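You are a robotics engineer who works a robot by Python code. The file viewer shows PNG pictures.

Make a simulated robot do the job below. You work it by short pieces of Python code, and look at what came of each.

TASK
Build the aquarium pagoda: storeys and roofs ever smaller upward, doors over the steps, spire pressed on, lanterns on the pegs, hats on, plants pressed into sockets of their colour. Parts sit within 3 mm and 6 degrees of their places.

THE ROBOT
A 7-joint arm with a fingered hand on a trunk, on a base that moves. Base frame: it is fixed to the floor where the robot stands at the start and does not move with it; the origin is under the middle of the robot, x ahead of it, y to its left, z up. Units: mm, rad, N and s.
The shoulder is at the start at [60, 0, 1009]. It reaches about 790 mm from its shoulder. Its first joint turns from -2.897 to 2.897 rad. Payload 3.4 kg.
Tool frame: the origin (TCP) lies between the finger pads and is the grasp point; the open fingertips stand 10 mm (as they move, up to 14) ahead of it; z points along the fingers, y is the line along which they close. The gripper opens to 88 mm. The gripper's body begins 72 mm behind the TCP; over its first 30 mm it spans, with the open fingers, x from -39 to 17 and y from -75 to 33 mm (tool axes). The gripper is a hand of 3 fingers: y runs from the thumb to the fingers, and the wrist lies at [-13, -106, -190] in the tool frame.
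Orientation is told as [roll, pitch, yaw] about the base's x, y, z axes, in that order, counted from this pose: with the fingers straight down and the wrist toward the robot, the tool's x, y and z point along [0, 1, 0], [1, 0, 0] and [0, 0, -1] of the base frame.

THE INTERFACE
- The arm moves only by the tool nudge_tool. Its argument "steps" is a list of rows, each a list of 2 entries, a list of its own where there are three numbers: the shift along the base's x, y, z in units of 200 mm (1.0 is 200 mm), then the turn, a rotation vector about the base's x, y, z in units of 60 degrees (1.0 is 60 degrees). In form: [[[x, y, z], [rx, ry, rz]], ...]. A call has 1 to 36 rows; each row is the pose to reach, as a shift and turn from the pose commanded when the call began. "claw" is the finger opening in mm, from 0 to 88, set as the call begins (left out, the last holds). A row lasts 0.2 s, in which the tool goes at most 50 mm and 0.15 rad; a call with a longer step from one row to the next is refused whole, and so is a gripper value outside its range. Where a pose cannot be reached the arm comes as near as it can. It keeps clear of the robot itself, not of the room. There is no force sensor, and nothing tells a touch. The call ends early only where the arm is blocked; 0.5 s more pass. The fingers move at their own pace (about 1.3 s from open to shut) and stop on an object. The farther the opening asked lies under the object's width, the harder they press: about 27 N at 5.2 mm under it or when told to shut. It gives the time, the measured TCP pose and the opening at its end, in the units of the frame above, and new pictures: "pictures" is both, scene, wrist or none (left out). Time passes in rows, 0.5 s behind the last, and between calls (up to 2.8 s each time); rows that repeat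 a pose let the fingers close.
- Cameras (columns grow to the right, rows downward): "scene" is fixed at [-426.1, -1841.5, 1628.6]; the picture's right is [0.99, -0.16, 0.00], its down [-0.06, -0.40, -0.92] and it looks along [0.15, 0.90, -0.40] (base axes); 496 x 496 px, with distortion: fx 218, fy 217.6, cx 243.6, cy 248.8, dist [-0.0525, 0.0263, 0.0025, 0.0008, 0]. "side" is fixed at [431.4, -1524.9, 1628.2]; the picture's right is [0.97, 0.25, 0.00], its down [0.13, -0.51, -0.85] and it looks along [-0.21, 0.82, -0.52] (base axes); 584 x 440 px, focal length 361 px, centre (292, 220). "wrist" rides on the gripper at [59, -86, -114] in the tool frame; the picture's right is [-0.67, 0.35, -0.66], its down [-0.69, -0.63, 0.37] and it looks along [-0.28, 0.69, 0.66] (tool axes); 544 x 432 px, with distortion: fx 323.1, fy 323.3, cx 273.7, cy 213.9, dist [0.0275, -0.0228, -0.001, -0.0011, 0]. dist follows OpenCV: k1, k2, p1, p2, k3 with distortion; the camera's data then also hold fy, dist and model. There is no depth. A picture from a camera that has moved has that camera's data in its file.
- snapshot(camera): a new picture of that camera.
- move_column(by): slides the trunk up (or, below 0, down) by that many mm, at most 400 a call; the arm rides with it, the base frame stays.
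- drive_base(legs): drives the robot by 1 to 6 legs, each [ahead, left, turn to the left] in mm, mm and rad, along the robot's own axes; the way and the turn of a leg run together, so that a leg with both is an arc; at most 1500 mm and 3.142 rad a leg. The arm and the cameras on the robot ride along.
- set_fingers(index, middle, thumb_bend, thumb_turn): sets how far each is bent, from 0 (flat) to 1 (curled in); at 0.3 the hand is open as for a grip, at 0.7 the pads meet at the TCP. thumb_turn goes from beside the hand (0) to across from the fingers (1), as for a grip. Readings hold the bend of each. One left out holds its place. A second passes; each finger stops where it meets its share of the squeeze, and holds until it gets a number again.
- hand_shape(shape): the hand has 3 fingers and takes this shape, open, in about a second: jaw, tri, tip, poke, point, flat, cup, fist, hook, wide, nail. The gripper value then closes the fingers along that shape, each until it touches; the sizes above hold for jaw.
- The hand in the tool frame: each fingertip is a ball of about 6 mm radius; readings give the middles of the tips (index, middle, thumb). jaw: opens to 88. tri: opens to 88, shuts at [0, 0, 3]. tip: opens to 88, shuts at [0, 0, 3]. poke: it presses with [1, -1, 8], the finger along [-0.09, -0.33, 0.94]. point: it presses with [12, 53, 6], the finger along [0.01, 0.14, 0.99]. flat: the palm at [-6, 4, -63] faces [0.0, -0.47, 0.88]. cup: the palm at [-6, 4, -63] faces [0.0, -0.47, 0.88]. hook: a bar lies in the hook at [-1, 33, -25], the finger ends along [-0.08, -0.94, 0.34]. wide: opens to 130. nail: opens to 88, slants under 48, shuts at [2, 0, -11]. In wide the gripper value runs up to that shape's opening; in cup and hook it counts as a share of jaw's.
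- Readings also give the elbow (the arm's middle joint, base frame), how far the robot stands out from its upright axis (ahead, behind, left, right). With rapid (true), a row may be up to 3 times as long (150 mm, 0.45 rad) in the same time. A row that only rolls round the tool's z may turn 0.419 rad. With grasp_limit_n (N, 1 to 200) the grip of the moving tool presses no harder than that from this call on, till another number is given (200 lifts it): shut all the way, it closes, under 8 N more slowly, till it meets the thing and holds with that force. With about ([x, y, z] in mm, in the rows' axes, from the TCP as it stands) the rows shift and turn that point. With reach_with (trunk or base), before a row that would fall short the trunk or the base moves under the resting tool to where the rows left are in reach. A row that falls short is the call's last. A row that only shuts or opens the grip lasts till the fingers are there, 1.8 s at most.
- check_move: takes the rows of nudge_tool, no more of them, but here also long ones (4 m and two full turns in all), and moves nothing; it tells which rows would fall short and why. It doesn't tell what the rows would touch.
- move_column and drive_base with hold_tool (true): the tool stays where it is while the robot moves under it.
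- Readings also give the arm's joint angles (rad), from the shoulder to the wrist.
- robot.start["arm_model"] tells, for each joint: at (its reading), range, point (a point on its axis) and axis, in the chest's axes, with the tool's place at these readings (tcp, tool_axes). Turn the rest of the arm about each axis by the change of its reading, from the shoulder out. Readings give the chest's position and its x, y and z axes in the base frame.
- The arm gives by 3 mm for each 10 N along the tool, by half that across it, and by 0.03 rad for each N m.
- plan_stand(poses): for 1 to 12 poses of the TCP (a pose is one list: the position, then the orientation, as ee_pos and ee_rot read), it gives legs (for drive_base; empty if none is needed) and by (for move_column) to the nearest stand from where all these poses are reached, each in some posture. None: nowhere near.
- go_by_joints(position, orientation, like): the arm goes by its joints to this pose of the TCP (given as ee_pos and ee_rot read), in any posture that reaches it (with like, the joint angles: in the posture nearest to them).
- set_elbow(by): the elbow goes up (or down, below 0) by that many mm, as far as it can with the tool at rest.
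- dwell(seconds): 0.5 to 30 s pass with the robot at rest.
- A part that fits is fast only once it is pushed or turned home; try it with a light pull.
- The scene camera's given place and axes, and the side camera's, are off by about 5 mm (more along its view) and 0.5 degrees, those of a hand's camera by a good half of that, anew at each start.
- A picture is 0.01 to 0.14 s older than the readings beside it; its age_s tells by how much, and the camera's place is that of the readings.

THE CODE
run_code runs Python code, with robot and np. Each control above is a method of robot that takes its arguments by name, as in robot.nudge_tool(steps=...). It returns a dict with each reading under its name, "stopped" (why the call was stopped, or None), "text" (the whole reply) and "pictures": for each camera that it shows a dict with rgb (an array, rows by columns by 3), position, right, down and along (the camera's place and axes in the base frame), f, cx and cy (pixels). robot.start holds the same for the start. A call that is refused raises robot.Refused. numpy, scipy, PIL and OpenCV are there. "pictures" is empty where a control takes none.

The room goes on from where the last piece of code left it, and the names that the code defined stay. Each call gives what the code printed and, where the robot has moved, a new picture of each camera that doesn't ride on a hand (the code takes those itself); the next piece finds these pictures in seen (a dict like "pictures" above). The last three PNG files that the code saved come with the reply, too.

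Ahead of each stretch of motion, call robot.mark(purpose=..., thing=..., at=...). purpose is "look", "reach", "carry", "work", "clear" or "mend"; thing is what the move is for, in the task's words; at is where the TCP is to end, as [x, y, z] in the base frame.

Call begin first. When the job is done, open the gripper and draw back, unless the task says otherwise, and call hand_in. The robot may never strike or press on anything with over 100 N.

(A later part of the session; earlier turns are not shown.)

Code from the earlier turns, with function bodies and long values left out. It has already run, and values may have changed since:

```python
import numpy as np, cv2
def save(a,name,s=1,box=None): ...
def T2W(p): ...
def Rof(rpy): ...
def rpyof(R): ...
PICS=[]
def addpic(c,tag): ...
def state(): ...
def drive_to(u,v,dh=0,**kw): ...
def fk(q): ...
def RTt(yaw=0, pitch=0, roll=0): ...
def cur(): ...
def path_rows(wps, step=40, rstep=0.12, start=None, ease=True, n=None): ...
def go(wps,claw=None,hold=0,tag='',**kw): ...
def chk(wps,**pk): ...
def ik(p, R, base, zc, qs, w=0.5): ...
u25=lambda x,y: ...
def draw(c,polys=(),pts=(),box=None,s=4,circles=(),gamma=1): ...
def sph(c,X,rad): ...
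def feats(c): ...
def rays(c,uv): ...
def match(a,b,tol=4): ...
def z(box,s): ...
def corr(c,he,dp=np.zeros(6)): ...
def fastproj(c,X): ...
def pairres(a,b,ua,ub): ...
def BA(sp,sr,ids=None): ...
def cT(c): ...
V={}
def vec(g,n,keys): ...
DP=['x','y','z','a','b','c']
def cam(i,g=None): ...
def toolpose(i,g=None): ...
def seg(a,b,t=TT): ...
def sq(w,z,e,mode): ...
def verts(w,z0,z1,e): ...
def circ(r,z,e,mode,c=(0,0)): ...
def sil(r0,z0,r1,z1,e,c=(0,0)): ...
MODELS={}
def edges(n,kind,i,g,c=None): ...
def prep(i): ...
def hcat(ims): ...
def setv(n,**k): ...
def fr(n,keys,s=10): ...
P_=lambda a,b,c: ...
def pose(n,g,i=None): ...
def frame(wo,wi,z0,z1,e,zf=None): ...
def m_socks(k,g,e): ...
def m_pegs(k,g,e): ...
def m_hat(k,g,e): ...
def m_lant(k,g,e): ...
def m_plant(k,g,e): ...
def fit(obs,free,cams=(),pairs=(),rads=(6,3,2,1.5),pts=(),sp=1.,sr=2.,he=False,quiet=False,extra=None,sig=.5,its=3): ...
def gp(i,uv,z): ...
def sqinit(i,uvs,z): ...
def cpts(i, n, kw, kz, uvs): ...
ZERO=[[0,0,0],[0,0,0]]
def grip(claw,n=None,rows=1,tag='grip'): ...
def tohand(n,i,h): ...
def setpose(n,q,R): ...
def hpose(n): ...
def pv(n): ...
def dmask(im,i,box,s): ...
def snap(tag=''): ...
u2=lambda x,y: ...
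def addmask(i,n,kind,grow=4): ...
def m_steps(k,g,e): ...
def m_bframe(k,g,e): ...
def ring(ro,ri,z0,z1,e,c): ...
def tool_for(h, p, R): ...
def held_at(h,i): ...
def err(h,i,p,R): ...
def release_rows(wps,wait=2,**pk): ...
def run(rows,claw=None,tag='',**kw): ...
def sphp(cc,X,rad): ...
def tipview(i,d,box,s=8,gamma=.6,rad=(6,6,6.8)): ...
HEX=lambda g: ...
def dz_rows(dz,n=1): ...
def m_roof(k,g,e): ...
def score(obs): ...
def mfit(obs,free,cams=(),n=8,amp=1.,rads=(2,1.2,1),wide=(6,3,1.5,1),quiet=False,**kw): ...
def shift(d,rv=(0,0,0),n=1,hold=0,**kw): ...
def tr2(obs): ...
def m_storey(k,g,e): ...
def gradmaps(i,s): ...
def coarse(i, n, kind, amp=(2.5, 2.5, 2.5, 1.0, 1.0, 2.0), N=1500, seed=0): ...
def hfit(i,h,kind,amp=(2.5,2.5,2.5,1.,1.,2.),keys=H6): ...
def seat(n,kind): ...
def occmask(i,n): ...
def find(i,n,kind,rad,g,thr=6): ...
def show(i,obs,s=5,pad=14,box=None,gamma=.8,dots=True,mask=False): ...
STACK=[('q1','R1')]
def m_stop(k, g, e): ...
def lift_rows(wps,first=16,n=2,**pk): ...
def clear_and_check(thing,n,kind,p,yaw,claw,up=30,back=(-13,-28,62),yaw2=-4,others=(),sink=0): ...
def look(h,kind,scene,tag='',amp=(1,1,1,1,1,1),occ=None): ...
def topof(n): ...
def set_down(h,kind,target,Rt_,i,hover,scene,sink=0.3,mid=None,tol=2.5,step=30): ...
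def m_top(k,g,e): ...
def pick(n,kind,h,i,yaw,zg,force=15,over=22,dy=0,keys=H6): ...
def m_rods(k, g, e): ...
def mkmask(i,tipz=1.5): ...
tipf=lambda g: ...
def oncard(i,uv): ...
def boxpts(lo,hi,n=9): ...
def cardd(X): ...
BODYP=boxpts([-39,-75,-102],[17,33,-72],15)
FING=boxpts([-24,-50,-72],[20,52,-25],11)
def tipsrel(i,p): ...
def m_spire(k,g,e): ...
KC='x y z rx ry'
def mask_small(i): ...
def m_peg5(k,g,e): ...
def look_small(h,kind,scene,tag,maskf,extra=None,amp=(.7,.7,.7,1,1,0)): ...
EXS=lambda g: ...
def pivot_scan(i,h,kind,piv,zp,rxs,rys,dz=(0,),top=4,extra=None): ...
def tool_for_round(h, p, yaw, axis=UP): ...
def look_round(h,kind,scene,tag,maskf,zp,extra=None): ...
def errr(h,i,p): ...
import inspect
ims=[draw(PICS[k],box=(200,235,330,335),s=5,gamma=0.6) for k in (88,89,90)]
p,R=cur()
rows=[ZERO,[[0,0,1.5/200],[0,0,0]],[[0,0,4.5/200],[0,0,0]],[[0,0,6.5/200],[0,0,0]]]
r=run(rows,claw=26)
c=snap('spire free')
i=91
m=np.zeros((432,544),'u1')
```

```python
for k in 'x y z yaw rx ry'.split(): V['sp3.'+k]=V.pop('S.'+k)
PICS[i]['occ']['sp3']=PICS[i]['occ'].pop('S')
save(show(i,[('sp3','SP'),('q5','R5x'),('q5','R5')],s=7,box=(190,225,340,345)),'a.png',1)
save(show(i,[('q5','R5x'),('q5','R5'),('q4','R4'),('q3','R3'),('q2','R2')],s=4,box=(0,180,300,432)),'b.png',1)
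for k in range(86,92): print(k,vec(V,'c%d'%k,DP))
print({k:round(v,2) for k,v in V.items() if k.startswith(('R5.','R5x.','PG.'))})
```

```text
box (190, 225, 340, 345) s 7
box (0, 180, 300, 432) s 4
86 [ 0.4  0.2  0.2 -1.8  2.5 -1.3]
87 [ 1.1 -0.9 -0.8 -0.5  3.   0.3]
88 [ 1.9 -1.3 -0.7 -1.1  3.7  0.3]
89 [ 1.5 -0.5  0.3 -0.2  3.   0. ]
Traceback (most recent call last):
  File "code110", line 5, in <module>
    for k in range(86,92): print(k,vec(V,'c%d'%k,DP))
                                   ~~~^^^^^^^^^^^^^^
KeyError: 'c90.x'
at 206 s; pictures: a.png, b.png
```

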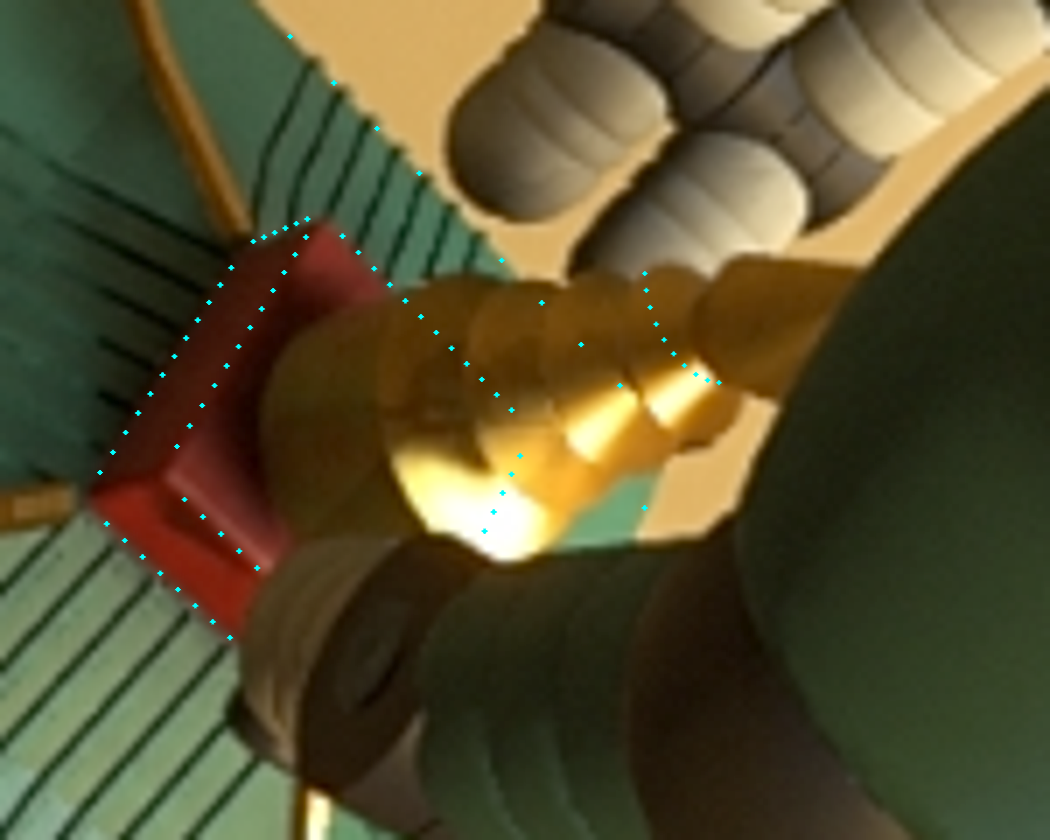

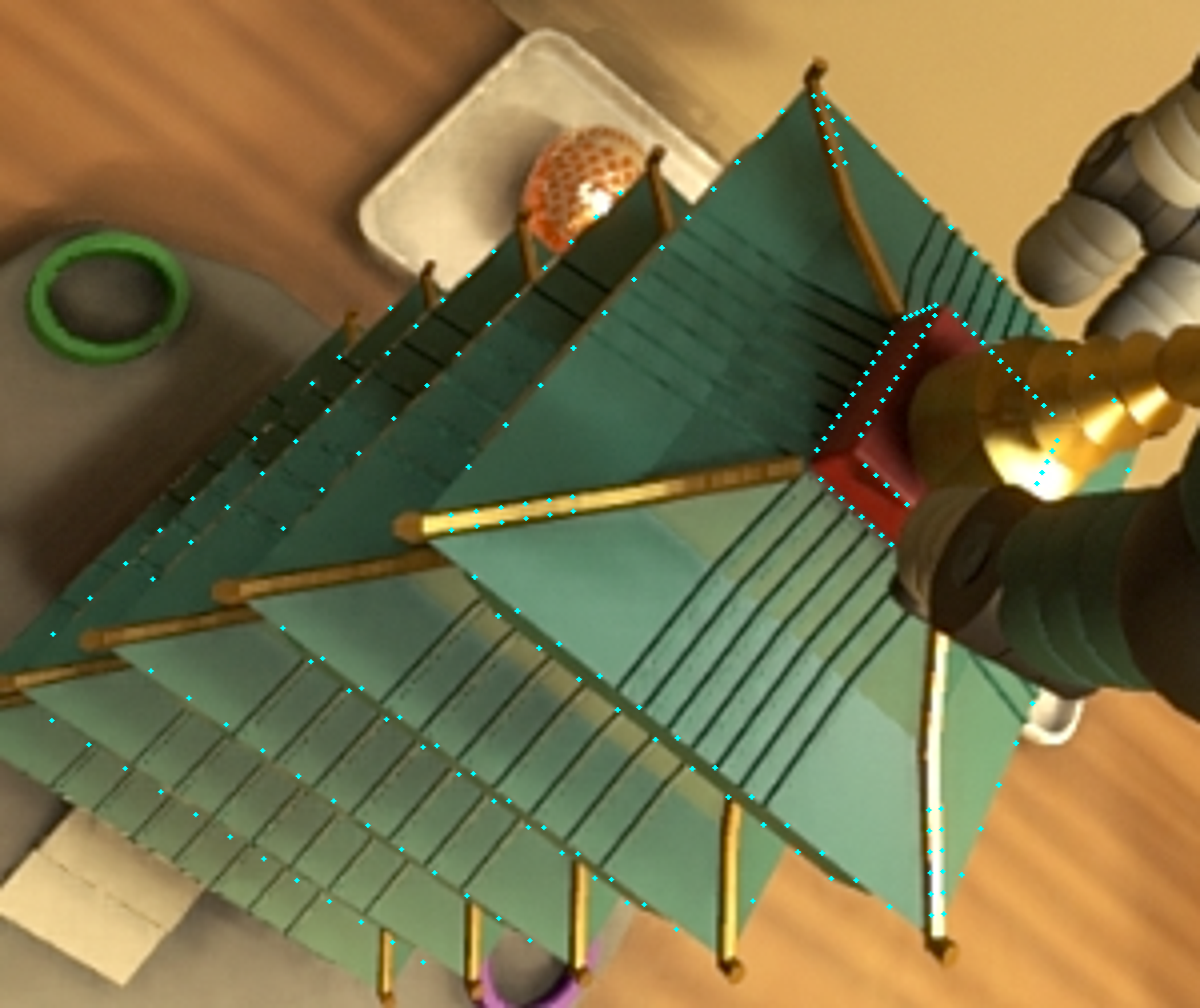

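```python
def reocc(i,lst):
    PICS[i]['occ']={}
    for n,k in lst: addmask(i,n,k,5)
setv('sp3',x=729.8,y=410.2,z=1049.5,yaw=0,rx=0,ry=0)
reocc(i,[('sp3','SP')]+STACK)
mfit([(i,'q4','R4'),(i,'q3','R3'),(i,'q2','R2'),(i,'q5','R5'),(i,'q5','R5x')],fr('q5','x y yaw',2),cams=[i],n=6)
print(vec(V,'c%d'%i,DP))
print(len(edges('sp3','SP',i,V,cam(i))[0]))
fit([(i,'sp3','SP')],fr('sp3',KC,2),rads=(2,1.5,1.2,1))
print(pv('sp3'),pv('q5'))
save(show(i,[('sp3','SP'),('q5','R5x'),('q5','R5')],s=7,box=(190,225,340,345)),'a.png',1)
save(show(i,[('q5','R5x'),('q5','R5'),('q4','R4'),('q3','R3'),('q2','R2')],s=4,box=(0,180,300,432)),'b.png',1)
```

```text
scores [182 183  99 184  94 141  81  86] q5.x=729.38 q5.y=410.06 q5.yaw=-5.20 c91.x=0.90 c91.y=-1.29 c91.z=-1.51 c91.a=-0.27 c91.b=2.28 c91.c=-3.01
[ 0.9 -1.3 -1.5 -0.3  2.3 -3. ]
184
sp3.x=729.39(0.5) sp3.y=410.07(0.4) sp3.z=1049.38(0.9) sp3.rx=0.27(0.5) sp3.ry=0.46(0.5)
91:sp3:62/0.16
sp3.x=729.39 sp3.y=410.07 sp3.z=1049.38 sp3.yaw=0.00 sp3.rx=0.27 sp3.ry=0.46 q5.x=729.38 q5.y=410.06 q5.z=1022.64 q5.yaw=-5.20 q5.rx=0.37 q5.ry=0.47
box (190, 225, 340, 345) s 7
box (0, 180, 300, 432) s 4
at 206 s; pictures: a.png, b.png
```

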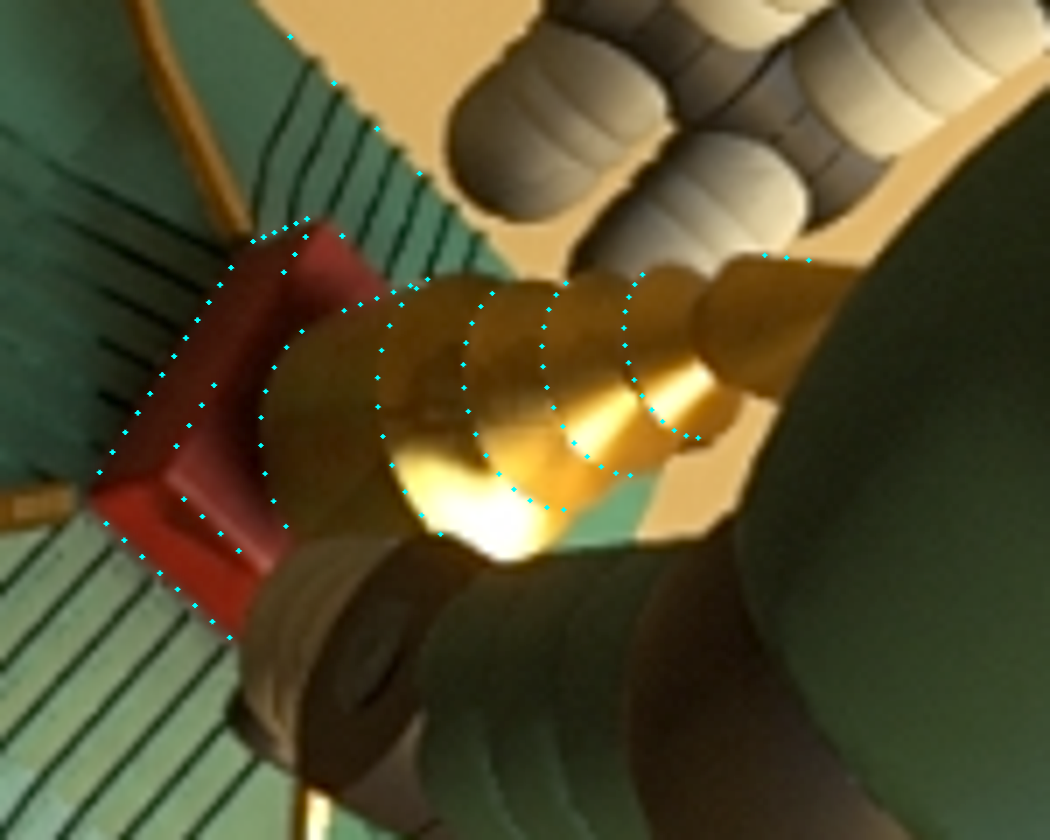

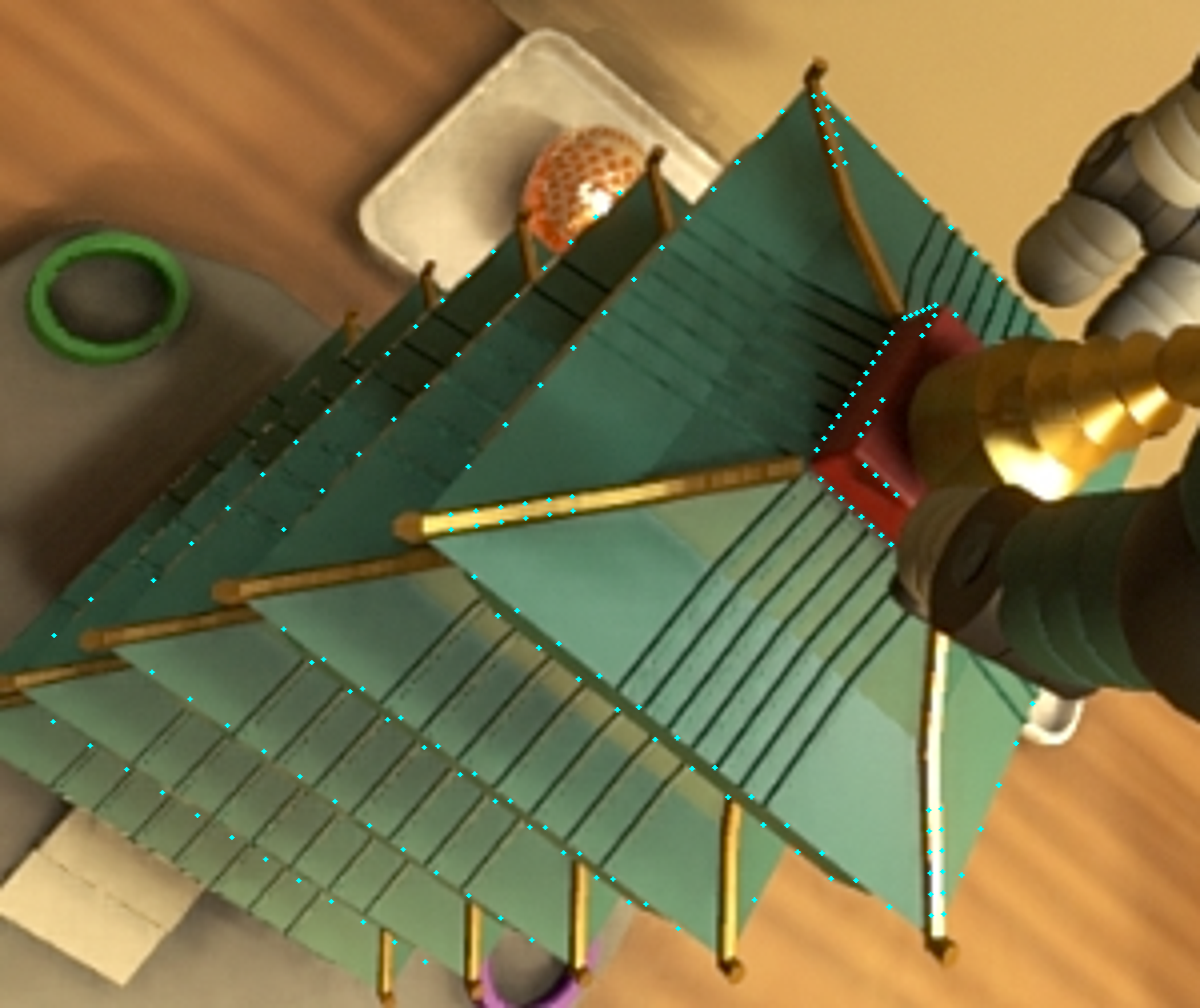

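```python
tipsrel(i,pose('sp3',V)[0]);print(toolpose(i)[0],rpyof(toolpose(i)[1]),cur()[0])
```

```text
tips rel. to the part (ahead,left,up) [[19.4, 6.9, 12.4], [19.7, -6.8, 12.6], [-19.8, 1.5, 12.3]] tcp [ 0.1  1.6 15.3]
[ 729.6  411.7 1064.7] [-0.1 -0.  -0.1] [ 727.7  411.7 1065. ]
at 206 s; pictures: none, as the robot has not moved
```

```python
p,R=cur()
robot.mark(purpose='work',thing='spire',at=T2W(p+[0,0,-2]).tolist())
grip(10,12)
c=snap('spire regripped');i0=c['i']
r=shift((0,0,-6),n=4,hold=1)
c=snap('spire pressed');i=c['i'];print(r['fingertips'],r['bend'])
save(hcat([draw(PICS[k],box=(190,225,340,345),s=4,gamma=0.6) for k in (91,i0,i)]),'a.png',1)
```

```text
t 207.5 tcpT [ 728.9  411.7 1064.6] rpyT(deg) [-2.8 -0.8 -3.7] gap 13.4 baseT [235.8 451.7] -0.1 q [-1.403, 0.541, -1.899, 1.803, 0.834, 0.948, -0.625] elbowT [ 348.2  569.2 1238. ] chest z 1006.3
[[4.8, 9.3, 1.8], [-10.2, 11.1, 3.2], [0.8, -10.0, 0.9]] [0.69, 0.66, 0.64, 1.0]
pic 92
t 209.1 tcpT [ 727.9  410.9 1064.2] rpyT(deg) [-3.  -1.1 -3.8] gap 11.7 baseT [235.8 451.7] -0.1 q [-1.403, 0.539, -1.895, 1.81, 0.838, 0.935, -0.63] elbowT [ 349.   569.5 1236.8] chest z 1007.1
pic 93
[[4.8, 9.3, 1.8], [-8.4, 11.5, 2.9], [0.4, -10.5, 1.7]] [0.69, 0.65, 0.65, 1.0]
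at 209 s; pictures: scene, side, a.png
```

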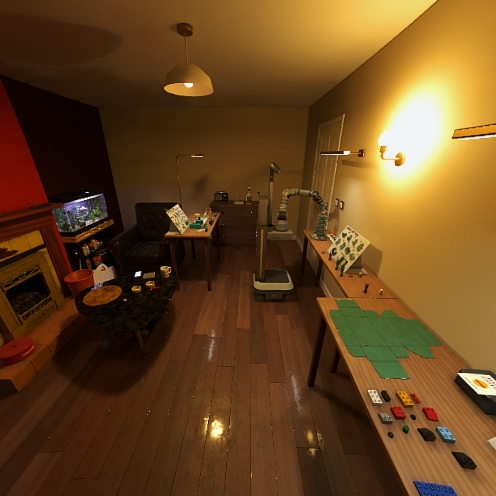

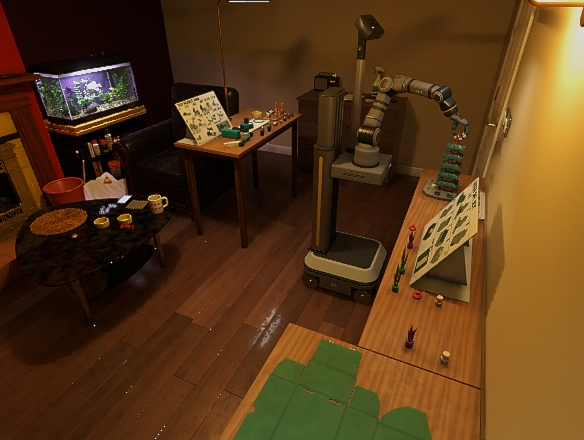

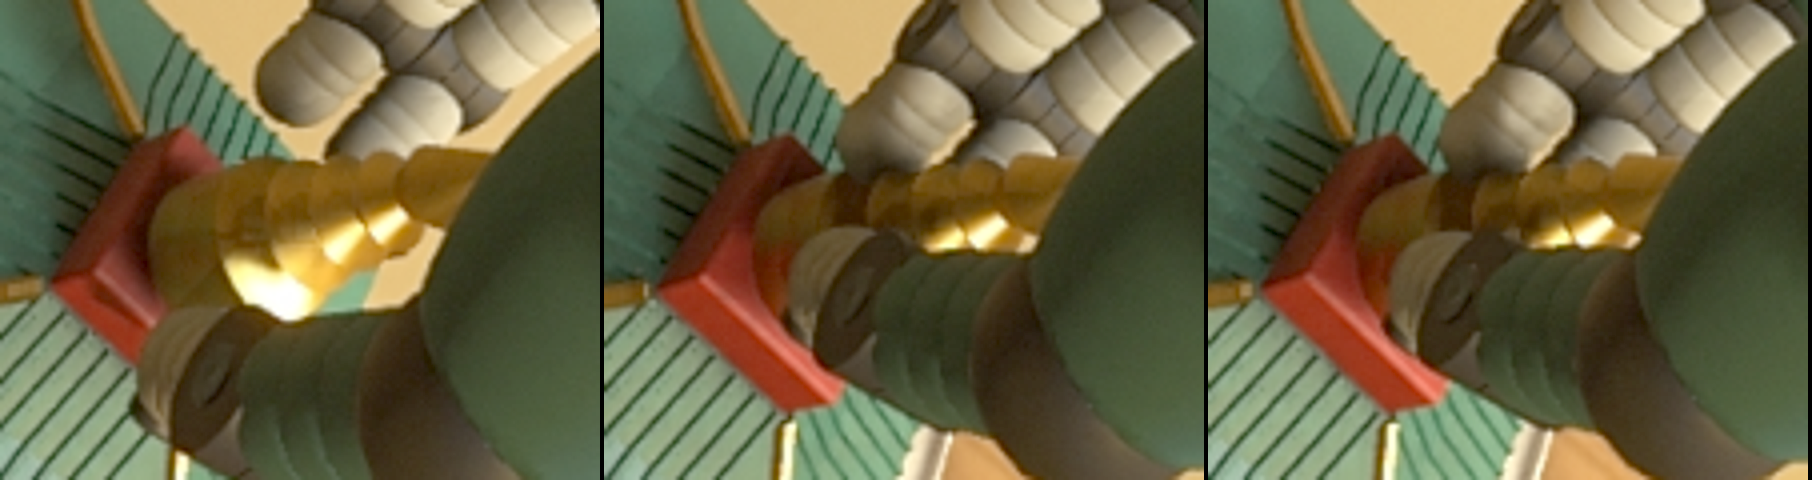

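```python
def mk93(i):
    m=np.zeros((432,544),'u1')
    cv2.fillPoly(m,[np.array([(233,298),(236,286),(248,279),(270,282),(296,286),(297,275),(312,258),(330,240),(544,200),(544,432),(330,345),(275,335),(240,317)],'i4')],255)
    cv2.fillPoly(m,[np.array([(246,262),(246,250),(270,215),(380,140),(544,200),(330,240),(310,258),(300,262),(280,264),(262,271)],'i4')],255)
    PICS[i]['mask']=m
for i in (92,93):
    mk93(i)
    setv('sp3',x=729.4,y=410.1,z=1048,yaw=0,rx=0.3,ry=0.5)
    reocc(i,[('sp3','SP')]+STACK)
    mfit([(i,'q4','R4'),(i,'q3','R3'),(i,'q2','R2'),(i,'q5','R5'),(i,'q5','R5x')],fr('q5','x y yaw',2),cams=[i],n=6)
    coarse(i,'sp3','SP',amp=(2.5,2.5,2,2,2,0))
    fit([(i,'sp3','SP')],fr('sp3',KC,2),rads=(1.5,1.2,1))
    print(pv('sp3'),pv('q5'))
    save(show(i,[('sp3','SP'),('q5','R5x'),('q5','R5')],s=7,box=(190,225,340,345)),'a%d.png'%i,1)
```

```text
scores [167 204 130 206  95 172  75  92] q5.x=729.64 q5.y=409.44 q5.yaw=-5.65 c92.x=1.48 c92.y=0.46 c92.z=0.04 c92.a=-0.31 c92.b=2.81 c92.c=-0.90
sp3.x=733.57(0.8) sp3.y=411.60(0.6) sp3.z=1049.72(1.3) sp3.rx=-0.04(0.8) sp3.ry=2.11(0.8)
92:sp3:17/0.26
sp3.x=733.57 sp3.y=411.60 sp3.z=1049.72 sp3.yaw=0.00 sp3.rx=-0.04 sp3.ry=2.11 q5.x=729.64 q5.y=409.44 q5.z=1022.64 q5.yaw=-5.65 q5.rx=0.37 q5.ry=0.47
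box (190, 225, 340, 345) s 7
scores [200 201 123 199  93 177  76  96] q5.x=729.56 q5.y=409.00 q5.yaw=-5.91 c93.x=0.52 c93.y=0.32 c93.z=0.62 c93.a=-3.39 c93.b=2.56 c93.c=-1.09
sp3.x=733.03(0.9) sp3.y=410.99(0.6) sp3.z=1049.47(1.3) sp3.rx=0.93(0.9) sp3.ry=3.57(0.8)
93:sp3:17/0.18
sp3.x=733.03 sp3.y=410.99 sp3.z=1049.47 sp3.yaw=0.00 sp3.rx=0.93 sp3.ry=3.57 q5.x=729.56 q5.y=409.00 q5.z=1022.64 q5.yaw=-5.91 q5.rx=0.37 q5.ry=0.47
box (190, 225, 340, 345) s 7
at 209 s; pictures: a92.png, a93.png
```

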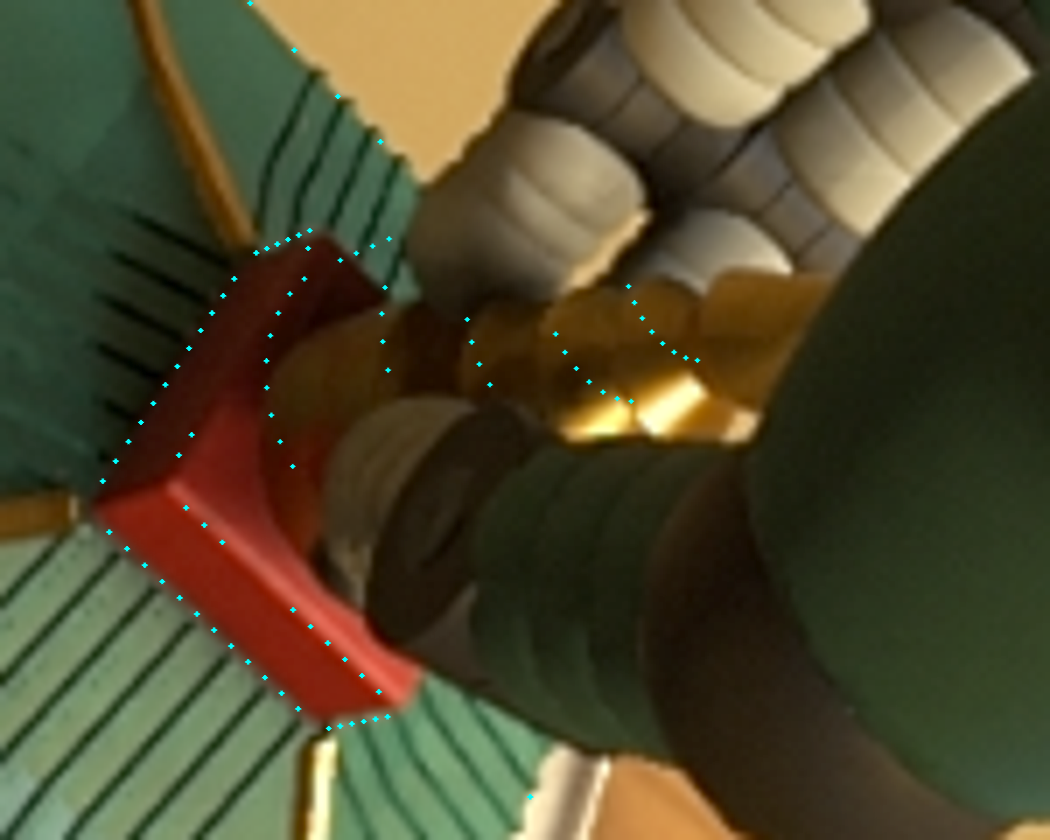

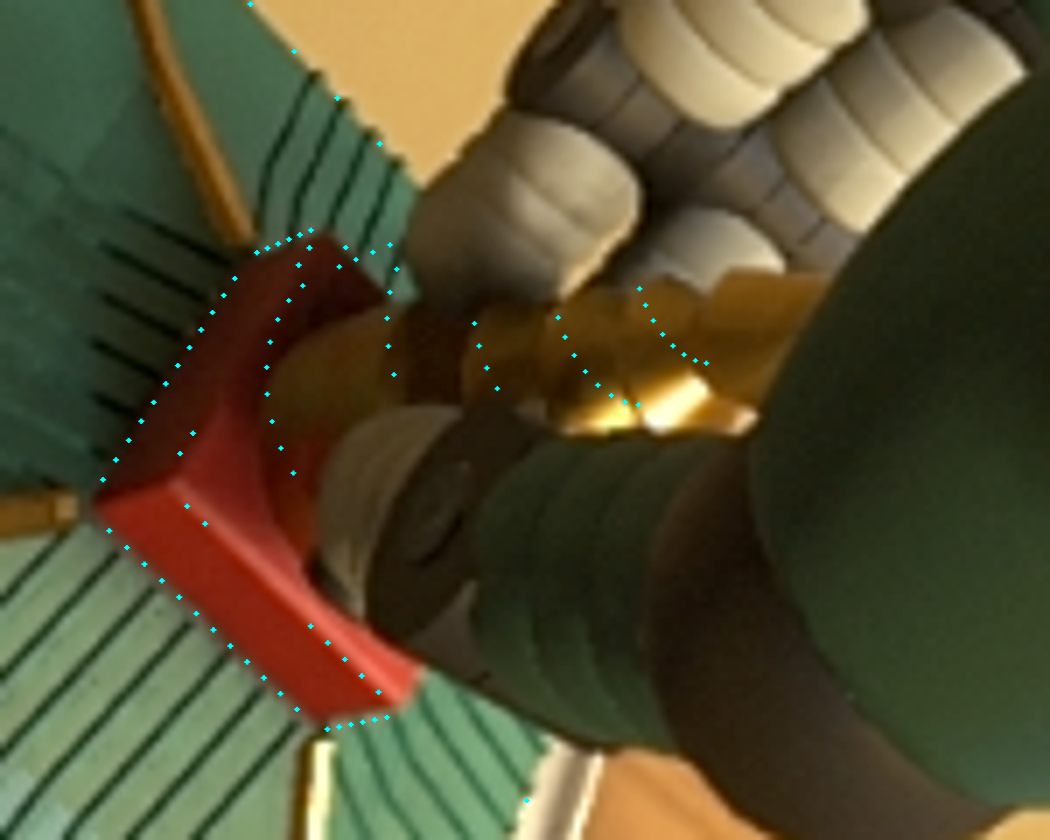

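```python
i=93
q,Rq=pose('q5',V);ax=q+Rq@[0,0,25.25];print(ax)
setv('sp3',x=ax[0],y=ax[1],z=1048,yaw=0,rx=0.3,ry=0.5)
reocc(i,[('sp3','SP')]+STACK)
for zz in (1047,1047.5,1048,1048.5,1049,1049.5):
    V['sp3.z']=zz;print(zz,score([(i,'sp3','SP')]))
V['sp3.z']=1048
fit([(i,'sp3','SP')],fr('sp3',KC,1),rads=(1.5,1.2,1))
save(show(i,[('sp3','SP'),('q5','R5x'),('q5','R5')],s=7,box=(190,225,340,345)),'a.png',1)
for n in ['b']+[s[0] for s in STACK[::-1]]: print(pv(n))
```

```text
[ 729.8  408.8 1047.9]
1047 7.542444925048799
1047.5 9.104755545247665
1048 13.580196511581434
1048.5 25.236725947627843
1049 17.02001416791121
1049.5 6.343547291072842
sp3.x=730.07(0.4) sp3.y=408.69(0.3) sp3.z=1048.13(0.7) sp3.rx=0.65(0.4) sp3.ry=-0.18(0.5)
93:sp3:36/0.15
box (190, 225, 340, 345) s 7
b.x=727.74 b.y=410.17 b.z=799.60 b.yaw=-4.33
q1.x=727.68 q1.y=410.23 q1.z=831.79 q1.yaw=-4.25 q1.rx=-0.08 q1.ry=-0.07
p2.x=728.60 p2.y=409.23 p2.z=847.29 p2.yaw=-4.05 p2.rx=0.01 p2.ry=0.14
q2.x=727.82 q2.y=409.87 q2.z=879.46 q2.yaw=-4.49 q2.rx=-0.07 q2.ry=0.08
p3.x=728.81 p3.y=410.32 p3.z=895.51 p3.yaw=-4.20 p3.rx=0.00 p3.ry=0.00
q3.x=729.49 q3.y=410.71 q3.z=927.13 q3.yaw=-5.50 q3.rx=0.06 q3.ry=-0.04
p4.x=729.42 p4.y=410.62 p4.z=943.19 p4.yaw=-4.75 p4.rx=0.08 p4.ry=-0.00
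q4.x=729.38 q4.y=410.21 q4.z=974.65 q4.yaw=-6.06 q4.rx=-0.08 q4.ry=0.24
p5.x=730.04 p5.y=409.44 p5.z=990.71 p5.yaw=-5.94 p5.rx=0.20 p5.ry=-0.36
q5.x=729.56 q5.y=409.00 q5.z=1022.64 q5.yaw=-5.91 q5.rx=0.37 q5.ry=0.47
at 209 s; pictures: a.png
```

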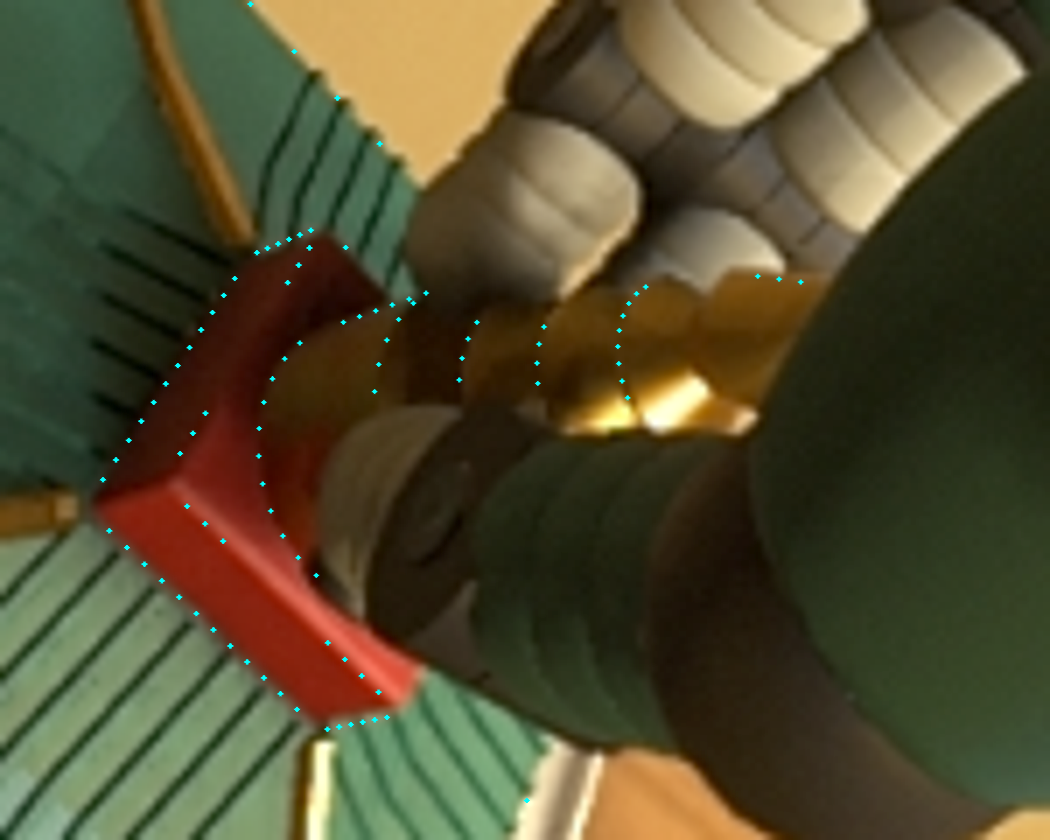

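```python
def crop_at(i,p,half=28,s=6,gamma=0.7):
    u=fastproj(cam(i),np.array([p],float))[0];x,y=int(u[0]),int(u[1])
    H,W=PICS[i]['rgb'].shape[:2]
    x0=min(max(x-half,0),W-2*half);y0=min(max(y-half,0),H-2*half)
    return draw(PICS[i],box=(x0,y0,x0+2*half,y0+2*half),s=s,gamma=gamma)
def views(p,maxd=600):
    out=[]
    for k,c in enumerate(PICS):
        if c['rgb'].shape[:2]!=(432,544): continue
        cc=cam(k);u=fastproj(cc,np.array([p],float))[0]
        tp,Rt=toolpose(k);cp=tp+Rt@np.array([59,-86,-114]);d=np.linalg.norm(cp-p);al=Rt@np.array([-0.28,0.69,0.66])
        if 10<u[0]<534 and 10<u[1]<422 and d<maxd and al@(p-cp)/d>0.6: out.append((int(d),k,u.round().astype(int).tolist()))
    return sorted(out)
for nm,p in dict(l1=(774,-453,798),l2=(815,-680,798),h1=(626,-23,790),h2=(705,-440,790),pu1=(641,-169,800),pu2=(710,-649,800),g1=(638,-337,800),g2=(637,-442,800)).items():
    print(nm,views(np.array(p,float))[:14])
```

```text
l1 [(243, 6, [230, 69]), (243, 7, [231, 69]), (286, 5, [200, 124]), (301, 15, [85, 191]), (322, 19, [139, 191]), (337, 28, [142, 178]), (351, 8, [156, 177]), (355, 41, [453, 305]), (369, 4, [136, 156]), (373, 40, [404, 314]), (478, 55, [519, 360]), (496, 54, [472, 363]), (517, 3, [300, 294])]
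l2 [(250, 26, [37, 19]), (259, 17, [371, 240]), (260, 18, [374, 238]), (276, 16, [339, 252]), (353, 6, [417, 236]), (354, 7, [417, 237]), (356, 25, [143, 125]), (391, 5, [370, 253]), (409, 15, [294, 237]), (422, 19, [314, 281]), (428, 28, [311, 275]), (439, 8, [313, 280]), (500, 4, [291, 181]), (563, 40, [507, 409])]
h1 [(149, 55, [58, 183]), (194, 54, [46, 222]), (361, 14, [276, 410]), (466, 2, [171, 326])]
h2 [(194, 6, [152, 107]), (194, 7, [153, 108]), (245, 5, [132, 167]), (281, 15, [27, 273]), (296, 19, [72, 245]), (307, 41, [433, 365]), (309, 28, [77, 225]), (321, 8, [94, 217]), (329, 40, [379, 369]), (339, 4, [113, 218]), (461, 54, [465, 421]), (481, 3, [276, 329])]
pu1 [(167, 41, [111, 92]), (192, 55, [337, 342]), (205, 40, [77, 148]), (228, 54, [279, 346]), (380, 3, [75, 225]), (465, 14, [374, 398]), (523, 2, [258, 377])]
pu2 [(161, 27, [161, 155]), (198, 26, [133, 193]), (227, 17, [393, 411]), (227, 18, [396, 409]), (246, 16, [349, 409]), (266, 6, [398, 313]), (267, 7, [397, 314]), (307, 25, [163, 231]), (311, 5, [340, 322]), (351, 15, [273, 319]), (357, 19, [277, 354]), (361, 28, [271, 343]), (369, 8, [272, 342]), (435, 4, [284, 243])]
g1 [(197, 41, [343, 354]), (228, 40, [281, 360]), (402, 3, [200, 327])]
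g2 [(144, 6, [63, 180]), (145, 7, [65, 180]), (203, 5, [64, 237]), (278, 28, [12, 297]), (287, 8, [31, 279]), (309, 4, [111, 290]), (448, 3, [263, 378])]
at 209 s; pictures: none, as the robot has not moved
```

```python
L1=(774,-453,798);L2=(815,-680,798)
save(hcat([crop_at(k,L1,36,6) for k in (6,5,15,41)]),'a.png',1)
save(hcat([crop_at(k,L2,36,6) for k in (17,16,6,25)]),'b.png',1)
save(hcat([crop_at(55,(626,-23,790),54,4),crop_at(54,(626,-23,790),43,5),crop_at(6,(705,-440,790),43,5),crop_at(5,(705,-440,790),36,6)]),'c.png',1)
```

```text
at 209 s; pictures: a.png, b.png, c.png
```

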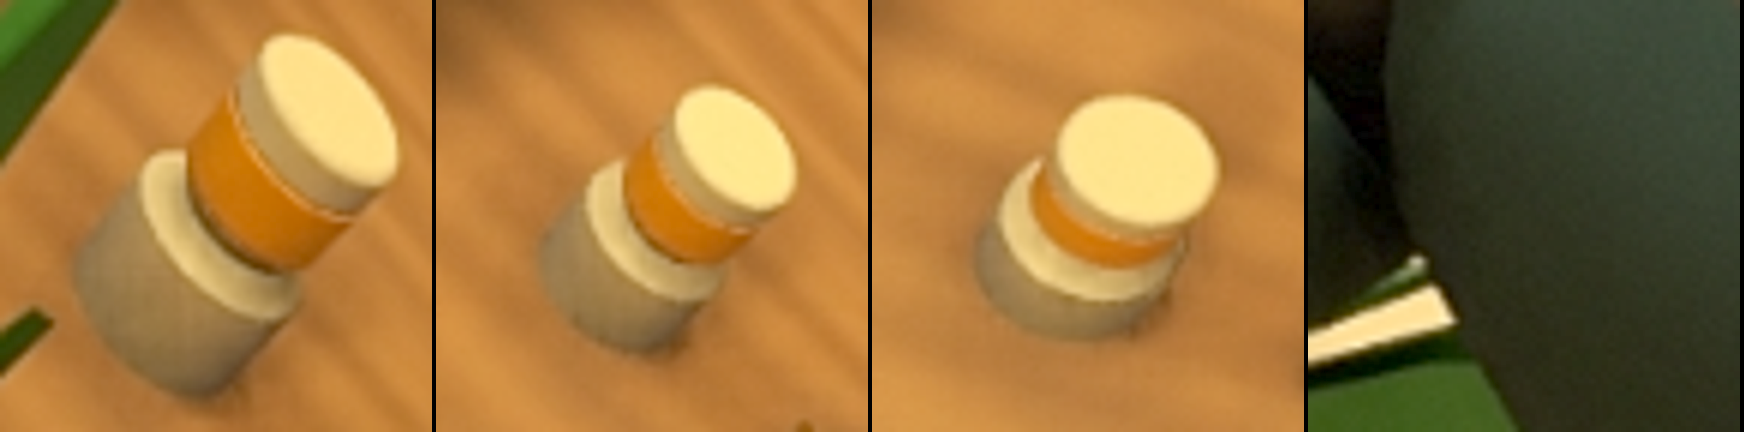

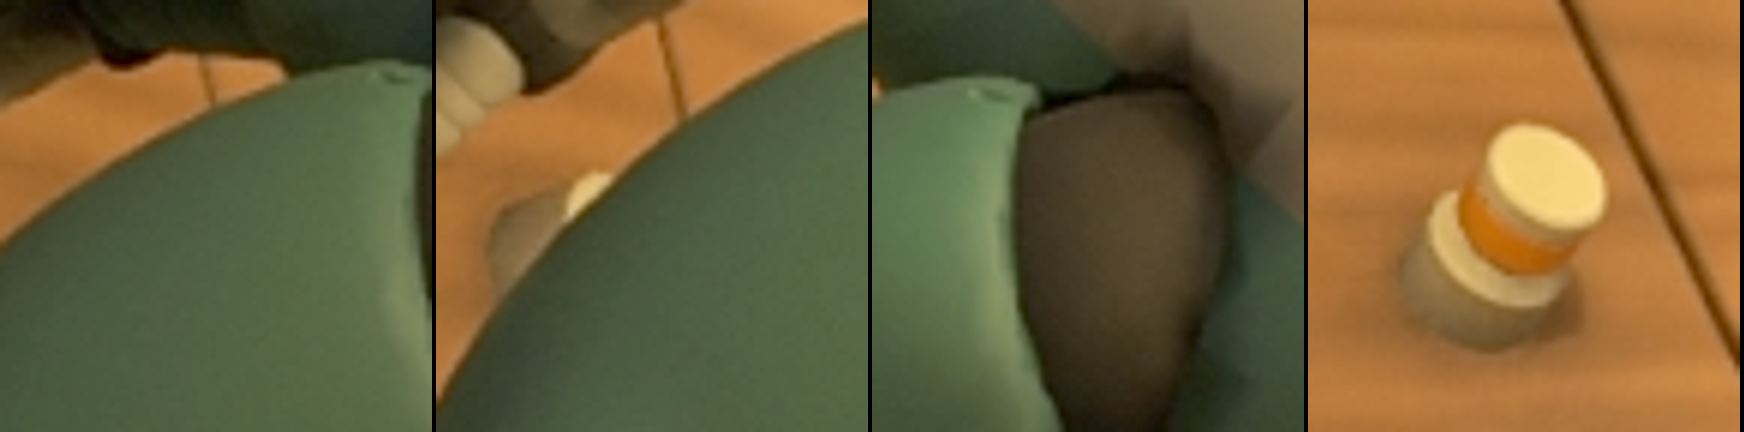

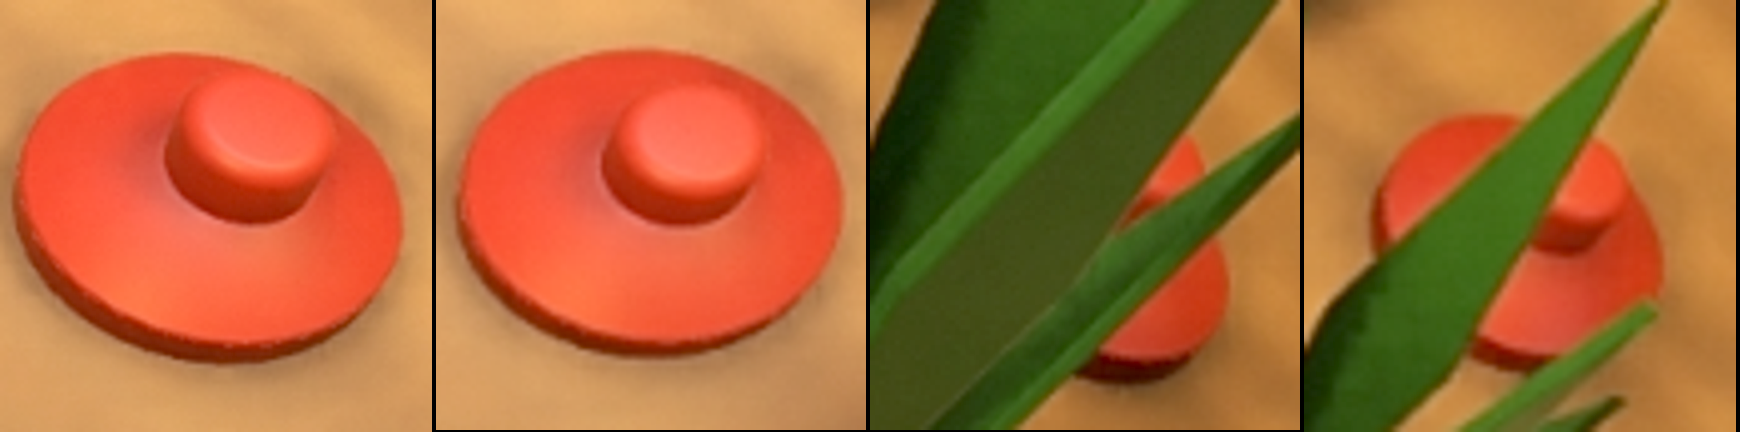

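```python
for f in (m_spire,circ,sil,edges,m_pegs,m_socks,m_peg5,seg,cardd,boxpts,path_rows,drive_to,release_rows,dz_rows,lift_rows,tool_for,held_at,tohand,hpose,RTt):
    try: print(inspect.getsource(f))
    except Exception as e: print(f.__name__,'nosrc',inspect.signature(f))
import dis
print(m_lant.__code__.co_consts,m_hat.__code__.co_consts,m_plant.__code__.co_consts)
print(BODYP.shape,FING.shape,FING.min(0),FING.max(0))
```

```text
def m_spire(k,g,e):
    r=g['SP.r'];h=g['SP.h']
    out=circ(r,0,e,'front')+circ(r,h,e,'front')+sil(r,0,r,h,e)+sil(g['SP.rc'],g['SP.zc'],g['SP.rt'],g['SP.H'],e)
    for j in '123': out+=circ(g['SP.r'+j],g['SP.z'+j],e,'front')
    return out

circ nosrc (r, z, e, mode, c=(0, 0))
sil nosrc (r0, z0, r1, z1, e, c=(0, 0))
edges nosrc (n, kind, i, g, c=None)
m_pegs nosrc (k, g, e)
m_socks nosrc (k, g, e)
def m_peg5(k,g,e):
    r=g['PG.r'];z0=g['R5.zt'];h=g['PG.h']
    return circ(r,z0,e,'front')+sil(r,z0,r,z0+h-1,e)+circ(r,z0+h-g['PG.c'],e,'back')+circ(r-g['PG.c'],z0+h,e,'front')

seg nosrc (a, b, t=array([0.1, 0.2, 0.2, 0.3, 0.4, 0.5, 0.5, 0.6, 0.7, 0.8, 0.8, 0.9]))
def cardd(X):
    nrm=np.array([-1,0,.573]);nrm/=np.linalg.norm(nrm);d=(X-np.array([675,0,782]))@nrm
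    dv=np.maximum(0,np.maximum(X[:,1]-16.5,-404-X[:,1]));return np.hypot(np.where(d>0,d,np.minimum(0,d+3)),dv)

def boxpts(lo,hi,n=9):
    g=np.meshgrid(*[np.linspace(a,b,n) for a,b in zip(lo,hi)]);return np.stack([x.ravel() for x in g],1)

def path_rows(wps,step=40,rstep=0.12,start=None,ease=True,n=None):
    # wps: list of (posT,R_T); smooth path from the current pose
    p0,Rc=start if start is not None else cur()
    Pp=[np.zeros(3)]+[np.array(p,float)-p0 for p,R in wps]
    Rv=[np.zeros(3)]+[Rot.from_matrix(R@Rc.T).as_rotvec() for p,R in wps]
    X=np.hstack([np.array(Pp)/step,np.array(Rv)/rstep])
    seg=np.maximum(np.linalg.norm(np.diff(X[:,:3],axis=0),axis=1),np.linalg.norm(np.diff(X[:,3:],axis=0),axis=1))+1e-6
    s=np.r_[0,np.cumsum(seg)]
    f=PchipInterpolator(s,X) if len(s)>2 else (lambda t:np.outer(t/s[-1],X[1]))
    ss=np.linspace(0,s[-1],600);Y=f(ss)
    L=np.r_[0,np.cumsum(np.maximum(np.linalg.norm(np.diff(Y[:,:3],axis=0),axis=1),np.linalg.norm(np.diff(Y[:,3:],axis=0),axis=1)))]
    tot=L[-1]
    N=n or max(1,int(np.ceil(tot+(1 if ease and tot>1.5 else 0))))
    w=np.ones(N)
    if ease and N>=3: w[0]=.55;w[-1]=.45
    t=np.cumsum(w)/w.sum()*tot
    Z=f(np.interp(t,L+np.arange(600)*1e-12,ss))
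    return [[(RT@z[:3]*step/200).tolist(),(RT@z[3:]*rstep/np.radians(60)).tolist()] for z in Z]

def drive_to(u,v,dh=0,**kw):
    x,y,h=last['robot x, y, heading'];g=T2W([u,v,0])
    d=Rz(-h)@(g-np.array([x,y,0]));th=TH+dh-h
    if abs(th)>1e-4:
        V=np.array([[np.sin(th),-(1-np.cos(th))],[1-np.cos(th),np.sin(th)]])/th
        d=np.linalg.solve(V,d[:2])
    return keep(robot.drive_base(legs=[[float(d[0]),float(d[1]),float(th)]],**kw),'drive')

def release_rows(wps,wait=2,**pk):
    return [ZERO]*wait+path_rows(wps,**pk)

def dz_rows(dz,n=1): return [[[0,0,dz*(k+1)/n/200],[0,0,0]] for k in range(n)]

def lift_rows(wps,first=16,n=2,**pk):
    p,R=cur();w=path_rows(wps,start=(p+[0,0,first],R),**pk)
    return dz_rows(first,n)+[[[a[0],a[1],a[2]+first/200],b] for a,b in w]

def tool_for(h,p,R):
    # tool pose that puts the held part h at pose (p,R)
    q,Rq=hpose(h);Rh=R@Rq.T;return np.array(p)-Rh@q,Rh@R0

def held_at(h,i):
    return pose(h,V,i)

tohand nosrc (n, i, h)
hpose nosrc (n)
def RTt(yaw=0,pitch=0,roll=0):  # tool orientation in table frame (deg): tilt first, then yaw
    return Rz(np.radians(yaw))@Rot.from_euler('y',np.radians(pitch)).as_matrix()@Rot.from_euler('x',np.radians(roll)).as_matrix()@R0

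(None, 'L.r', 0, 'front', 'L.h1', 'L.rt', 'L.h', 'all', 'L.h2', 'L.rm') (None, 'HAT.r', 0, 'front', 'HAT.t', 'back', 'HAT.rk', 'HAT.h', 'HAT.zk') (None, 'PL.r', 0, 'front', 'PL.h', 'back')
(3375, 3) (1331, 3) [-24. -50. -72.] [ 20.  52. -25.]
at 209 s; pictures: none, as the robot has not moved
```

```python
def m_lant(k,g,e):
    r,h1,rt,h,h2,h3=[g['L.'+s] for s in 'r h1 rt h h2 h3'.split()]
    return circ(r,0,e,'front')+circ(r,h1-.3,e,'front')+sil(r,0,r,h1,e)+circ(rt,h2,e,'front')+circ(rt,h3,e,'front')+circ(rt-.3,h,e,'all')+sil(rt,h2,rt,h,e)
def m_hat(k,g,e):
    r,t,rk,h,zk=[g['HAT.'+s] for s in 'r t rk h zk'.split()]
    return circ(r,0,e,'front')+circ(r,t,e,'all')+circ(rk,zk,e,'front')+sil(rk,zk,rk,h-1,e)+circ(rk-.4,h-.4,e,'back')
print(MODELS['L'],MODELS['SP'])
MODELS['L']=m_lant;MODELS['HAT']=m_hat
TZ=V['T.z']
# start from hand-picked points
top1=tr2([(6,(230-36+328/6,69-36+112/6)),(5,(200-36+(735-436)/6,124-36+148/6)),(15,(85-36+(1137-872)/6,191-36+158/6))]);print(top1)
print(gp(25,(143-36+(1546-1308)/6,125-36+177/6),817))
print(tr2([(55,(58-54+259/4,183-54+118/4)),(54,(46-43+(690-436)/5,222-43+130/5))]))
print([k for k in (4,5,6,8,15,19,25,26,28,40,41,54,55) if 'c%d.x'%k in V])
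```

```text
<function m_lant at 0x7f0594817880> <function m_spire at 0x7f05945c0040>
(array([ 775. , -454.5,  815.4]), [0.3, 0.5, 0.6])
[ 810.2 -673.7  817. ]
(array([630.2, -21.2, 800.9]), [0.0, 0.0])
[4, 5, 6, 15, 26, 40, 54]
at 209 s; pictures: none, as the robot has not moved
```

```python
V.update({'L.r':12.5,'L.h1':16,'L.rt':10.2,'L.h':34,'L.h2':19,'L.h3':29.5})
setv('l1',x=775,y=-454.5,z=TZ,yaw=0);setv('l2',x=811.5,y=-674,z=TZ,yaw=0)
V.update({'HAT.r':19,'HAT.t':4,'HAT.rk':7,'HAT.h':17,'HAT.zk':9})
setv('h1',x=629,y=-21.5,z=TZ,yaw=0)
def box_at(i,p,half):
    u=fastproj(cam(i),np.array([p],float))[0];x,y=int(u[0]),int(u[1])
    x0=min(max(x-half,0),544-2*half);y0=min(max(y-half,0),432-2*half);return (x0,y0,x0+2*half,y0+2*half)
def showat(i,obs,p,half=36,s=6,**k): return show(i,obs,s=s,box=box_at(i,p,half),**k)
fit([(k,'l1','L') for k in (5,6,15,4)],{**fr('l1','x y',3),**fr('L','r h1 rt h h2 h3',2)},rads=(3,2,1.5,1))
save(hcat([showat(k,[('l1','L')],L1) for k in (6,5,15,4)]),'a.png',1)
fit([(k,'h1','HAT') for k in (54,55)],{**fr('h1','x y',3),**fr('HAT','r t rk h zk',2)},rads=(6,4,2,1.5,1))
save(hcat([showat(k,[('h1','HAT')],(629,-21,790),54,6) for k in (54,55)]),'b.png',1)
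```

```text
l1.x=774.76(0.1) l1.y=-453.93(0.0) L.r=10.94(0.1) L.h1=15.18(0.1) L.rt=9.05(0.0) L.h=34.18(0.1) L.h2=19.94(0.2) L.h3=28.68(0.1)
5:l1:110/0.27 6:l1:89/0.30 15:l1:102/0.22 4:l1:109/0.22
box (194, 32, 266, 104) s 6
box (163, 88, 235, 160) s 6
box (49, 155, 121, 227) s 6
box (100, 119, 172, 191) s 6
h1.x=629.81(0.1) h1.y=-21.27(0.0) HAT.r=17.12(0.1) HAT.t=1.52(0.3) HAT.rk=5.91(0.0) HAT.h=18.33(0.3) HAT.zk=11.67(0.3)
54:h1:57/0.22 55:h1:56/0.17
box (0, 161, 108, 269) s 6
box (4, 120, 112, 228) s 6
at 209 s; pictures: a.png, b.png
```

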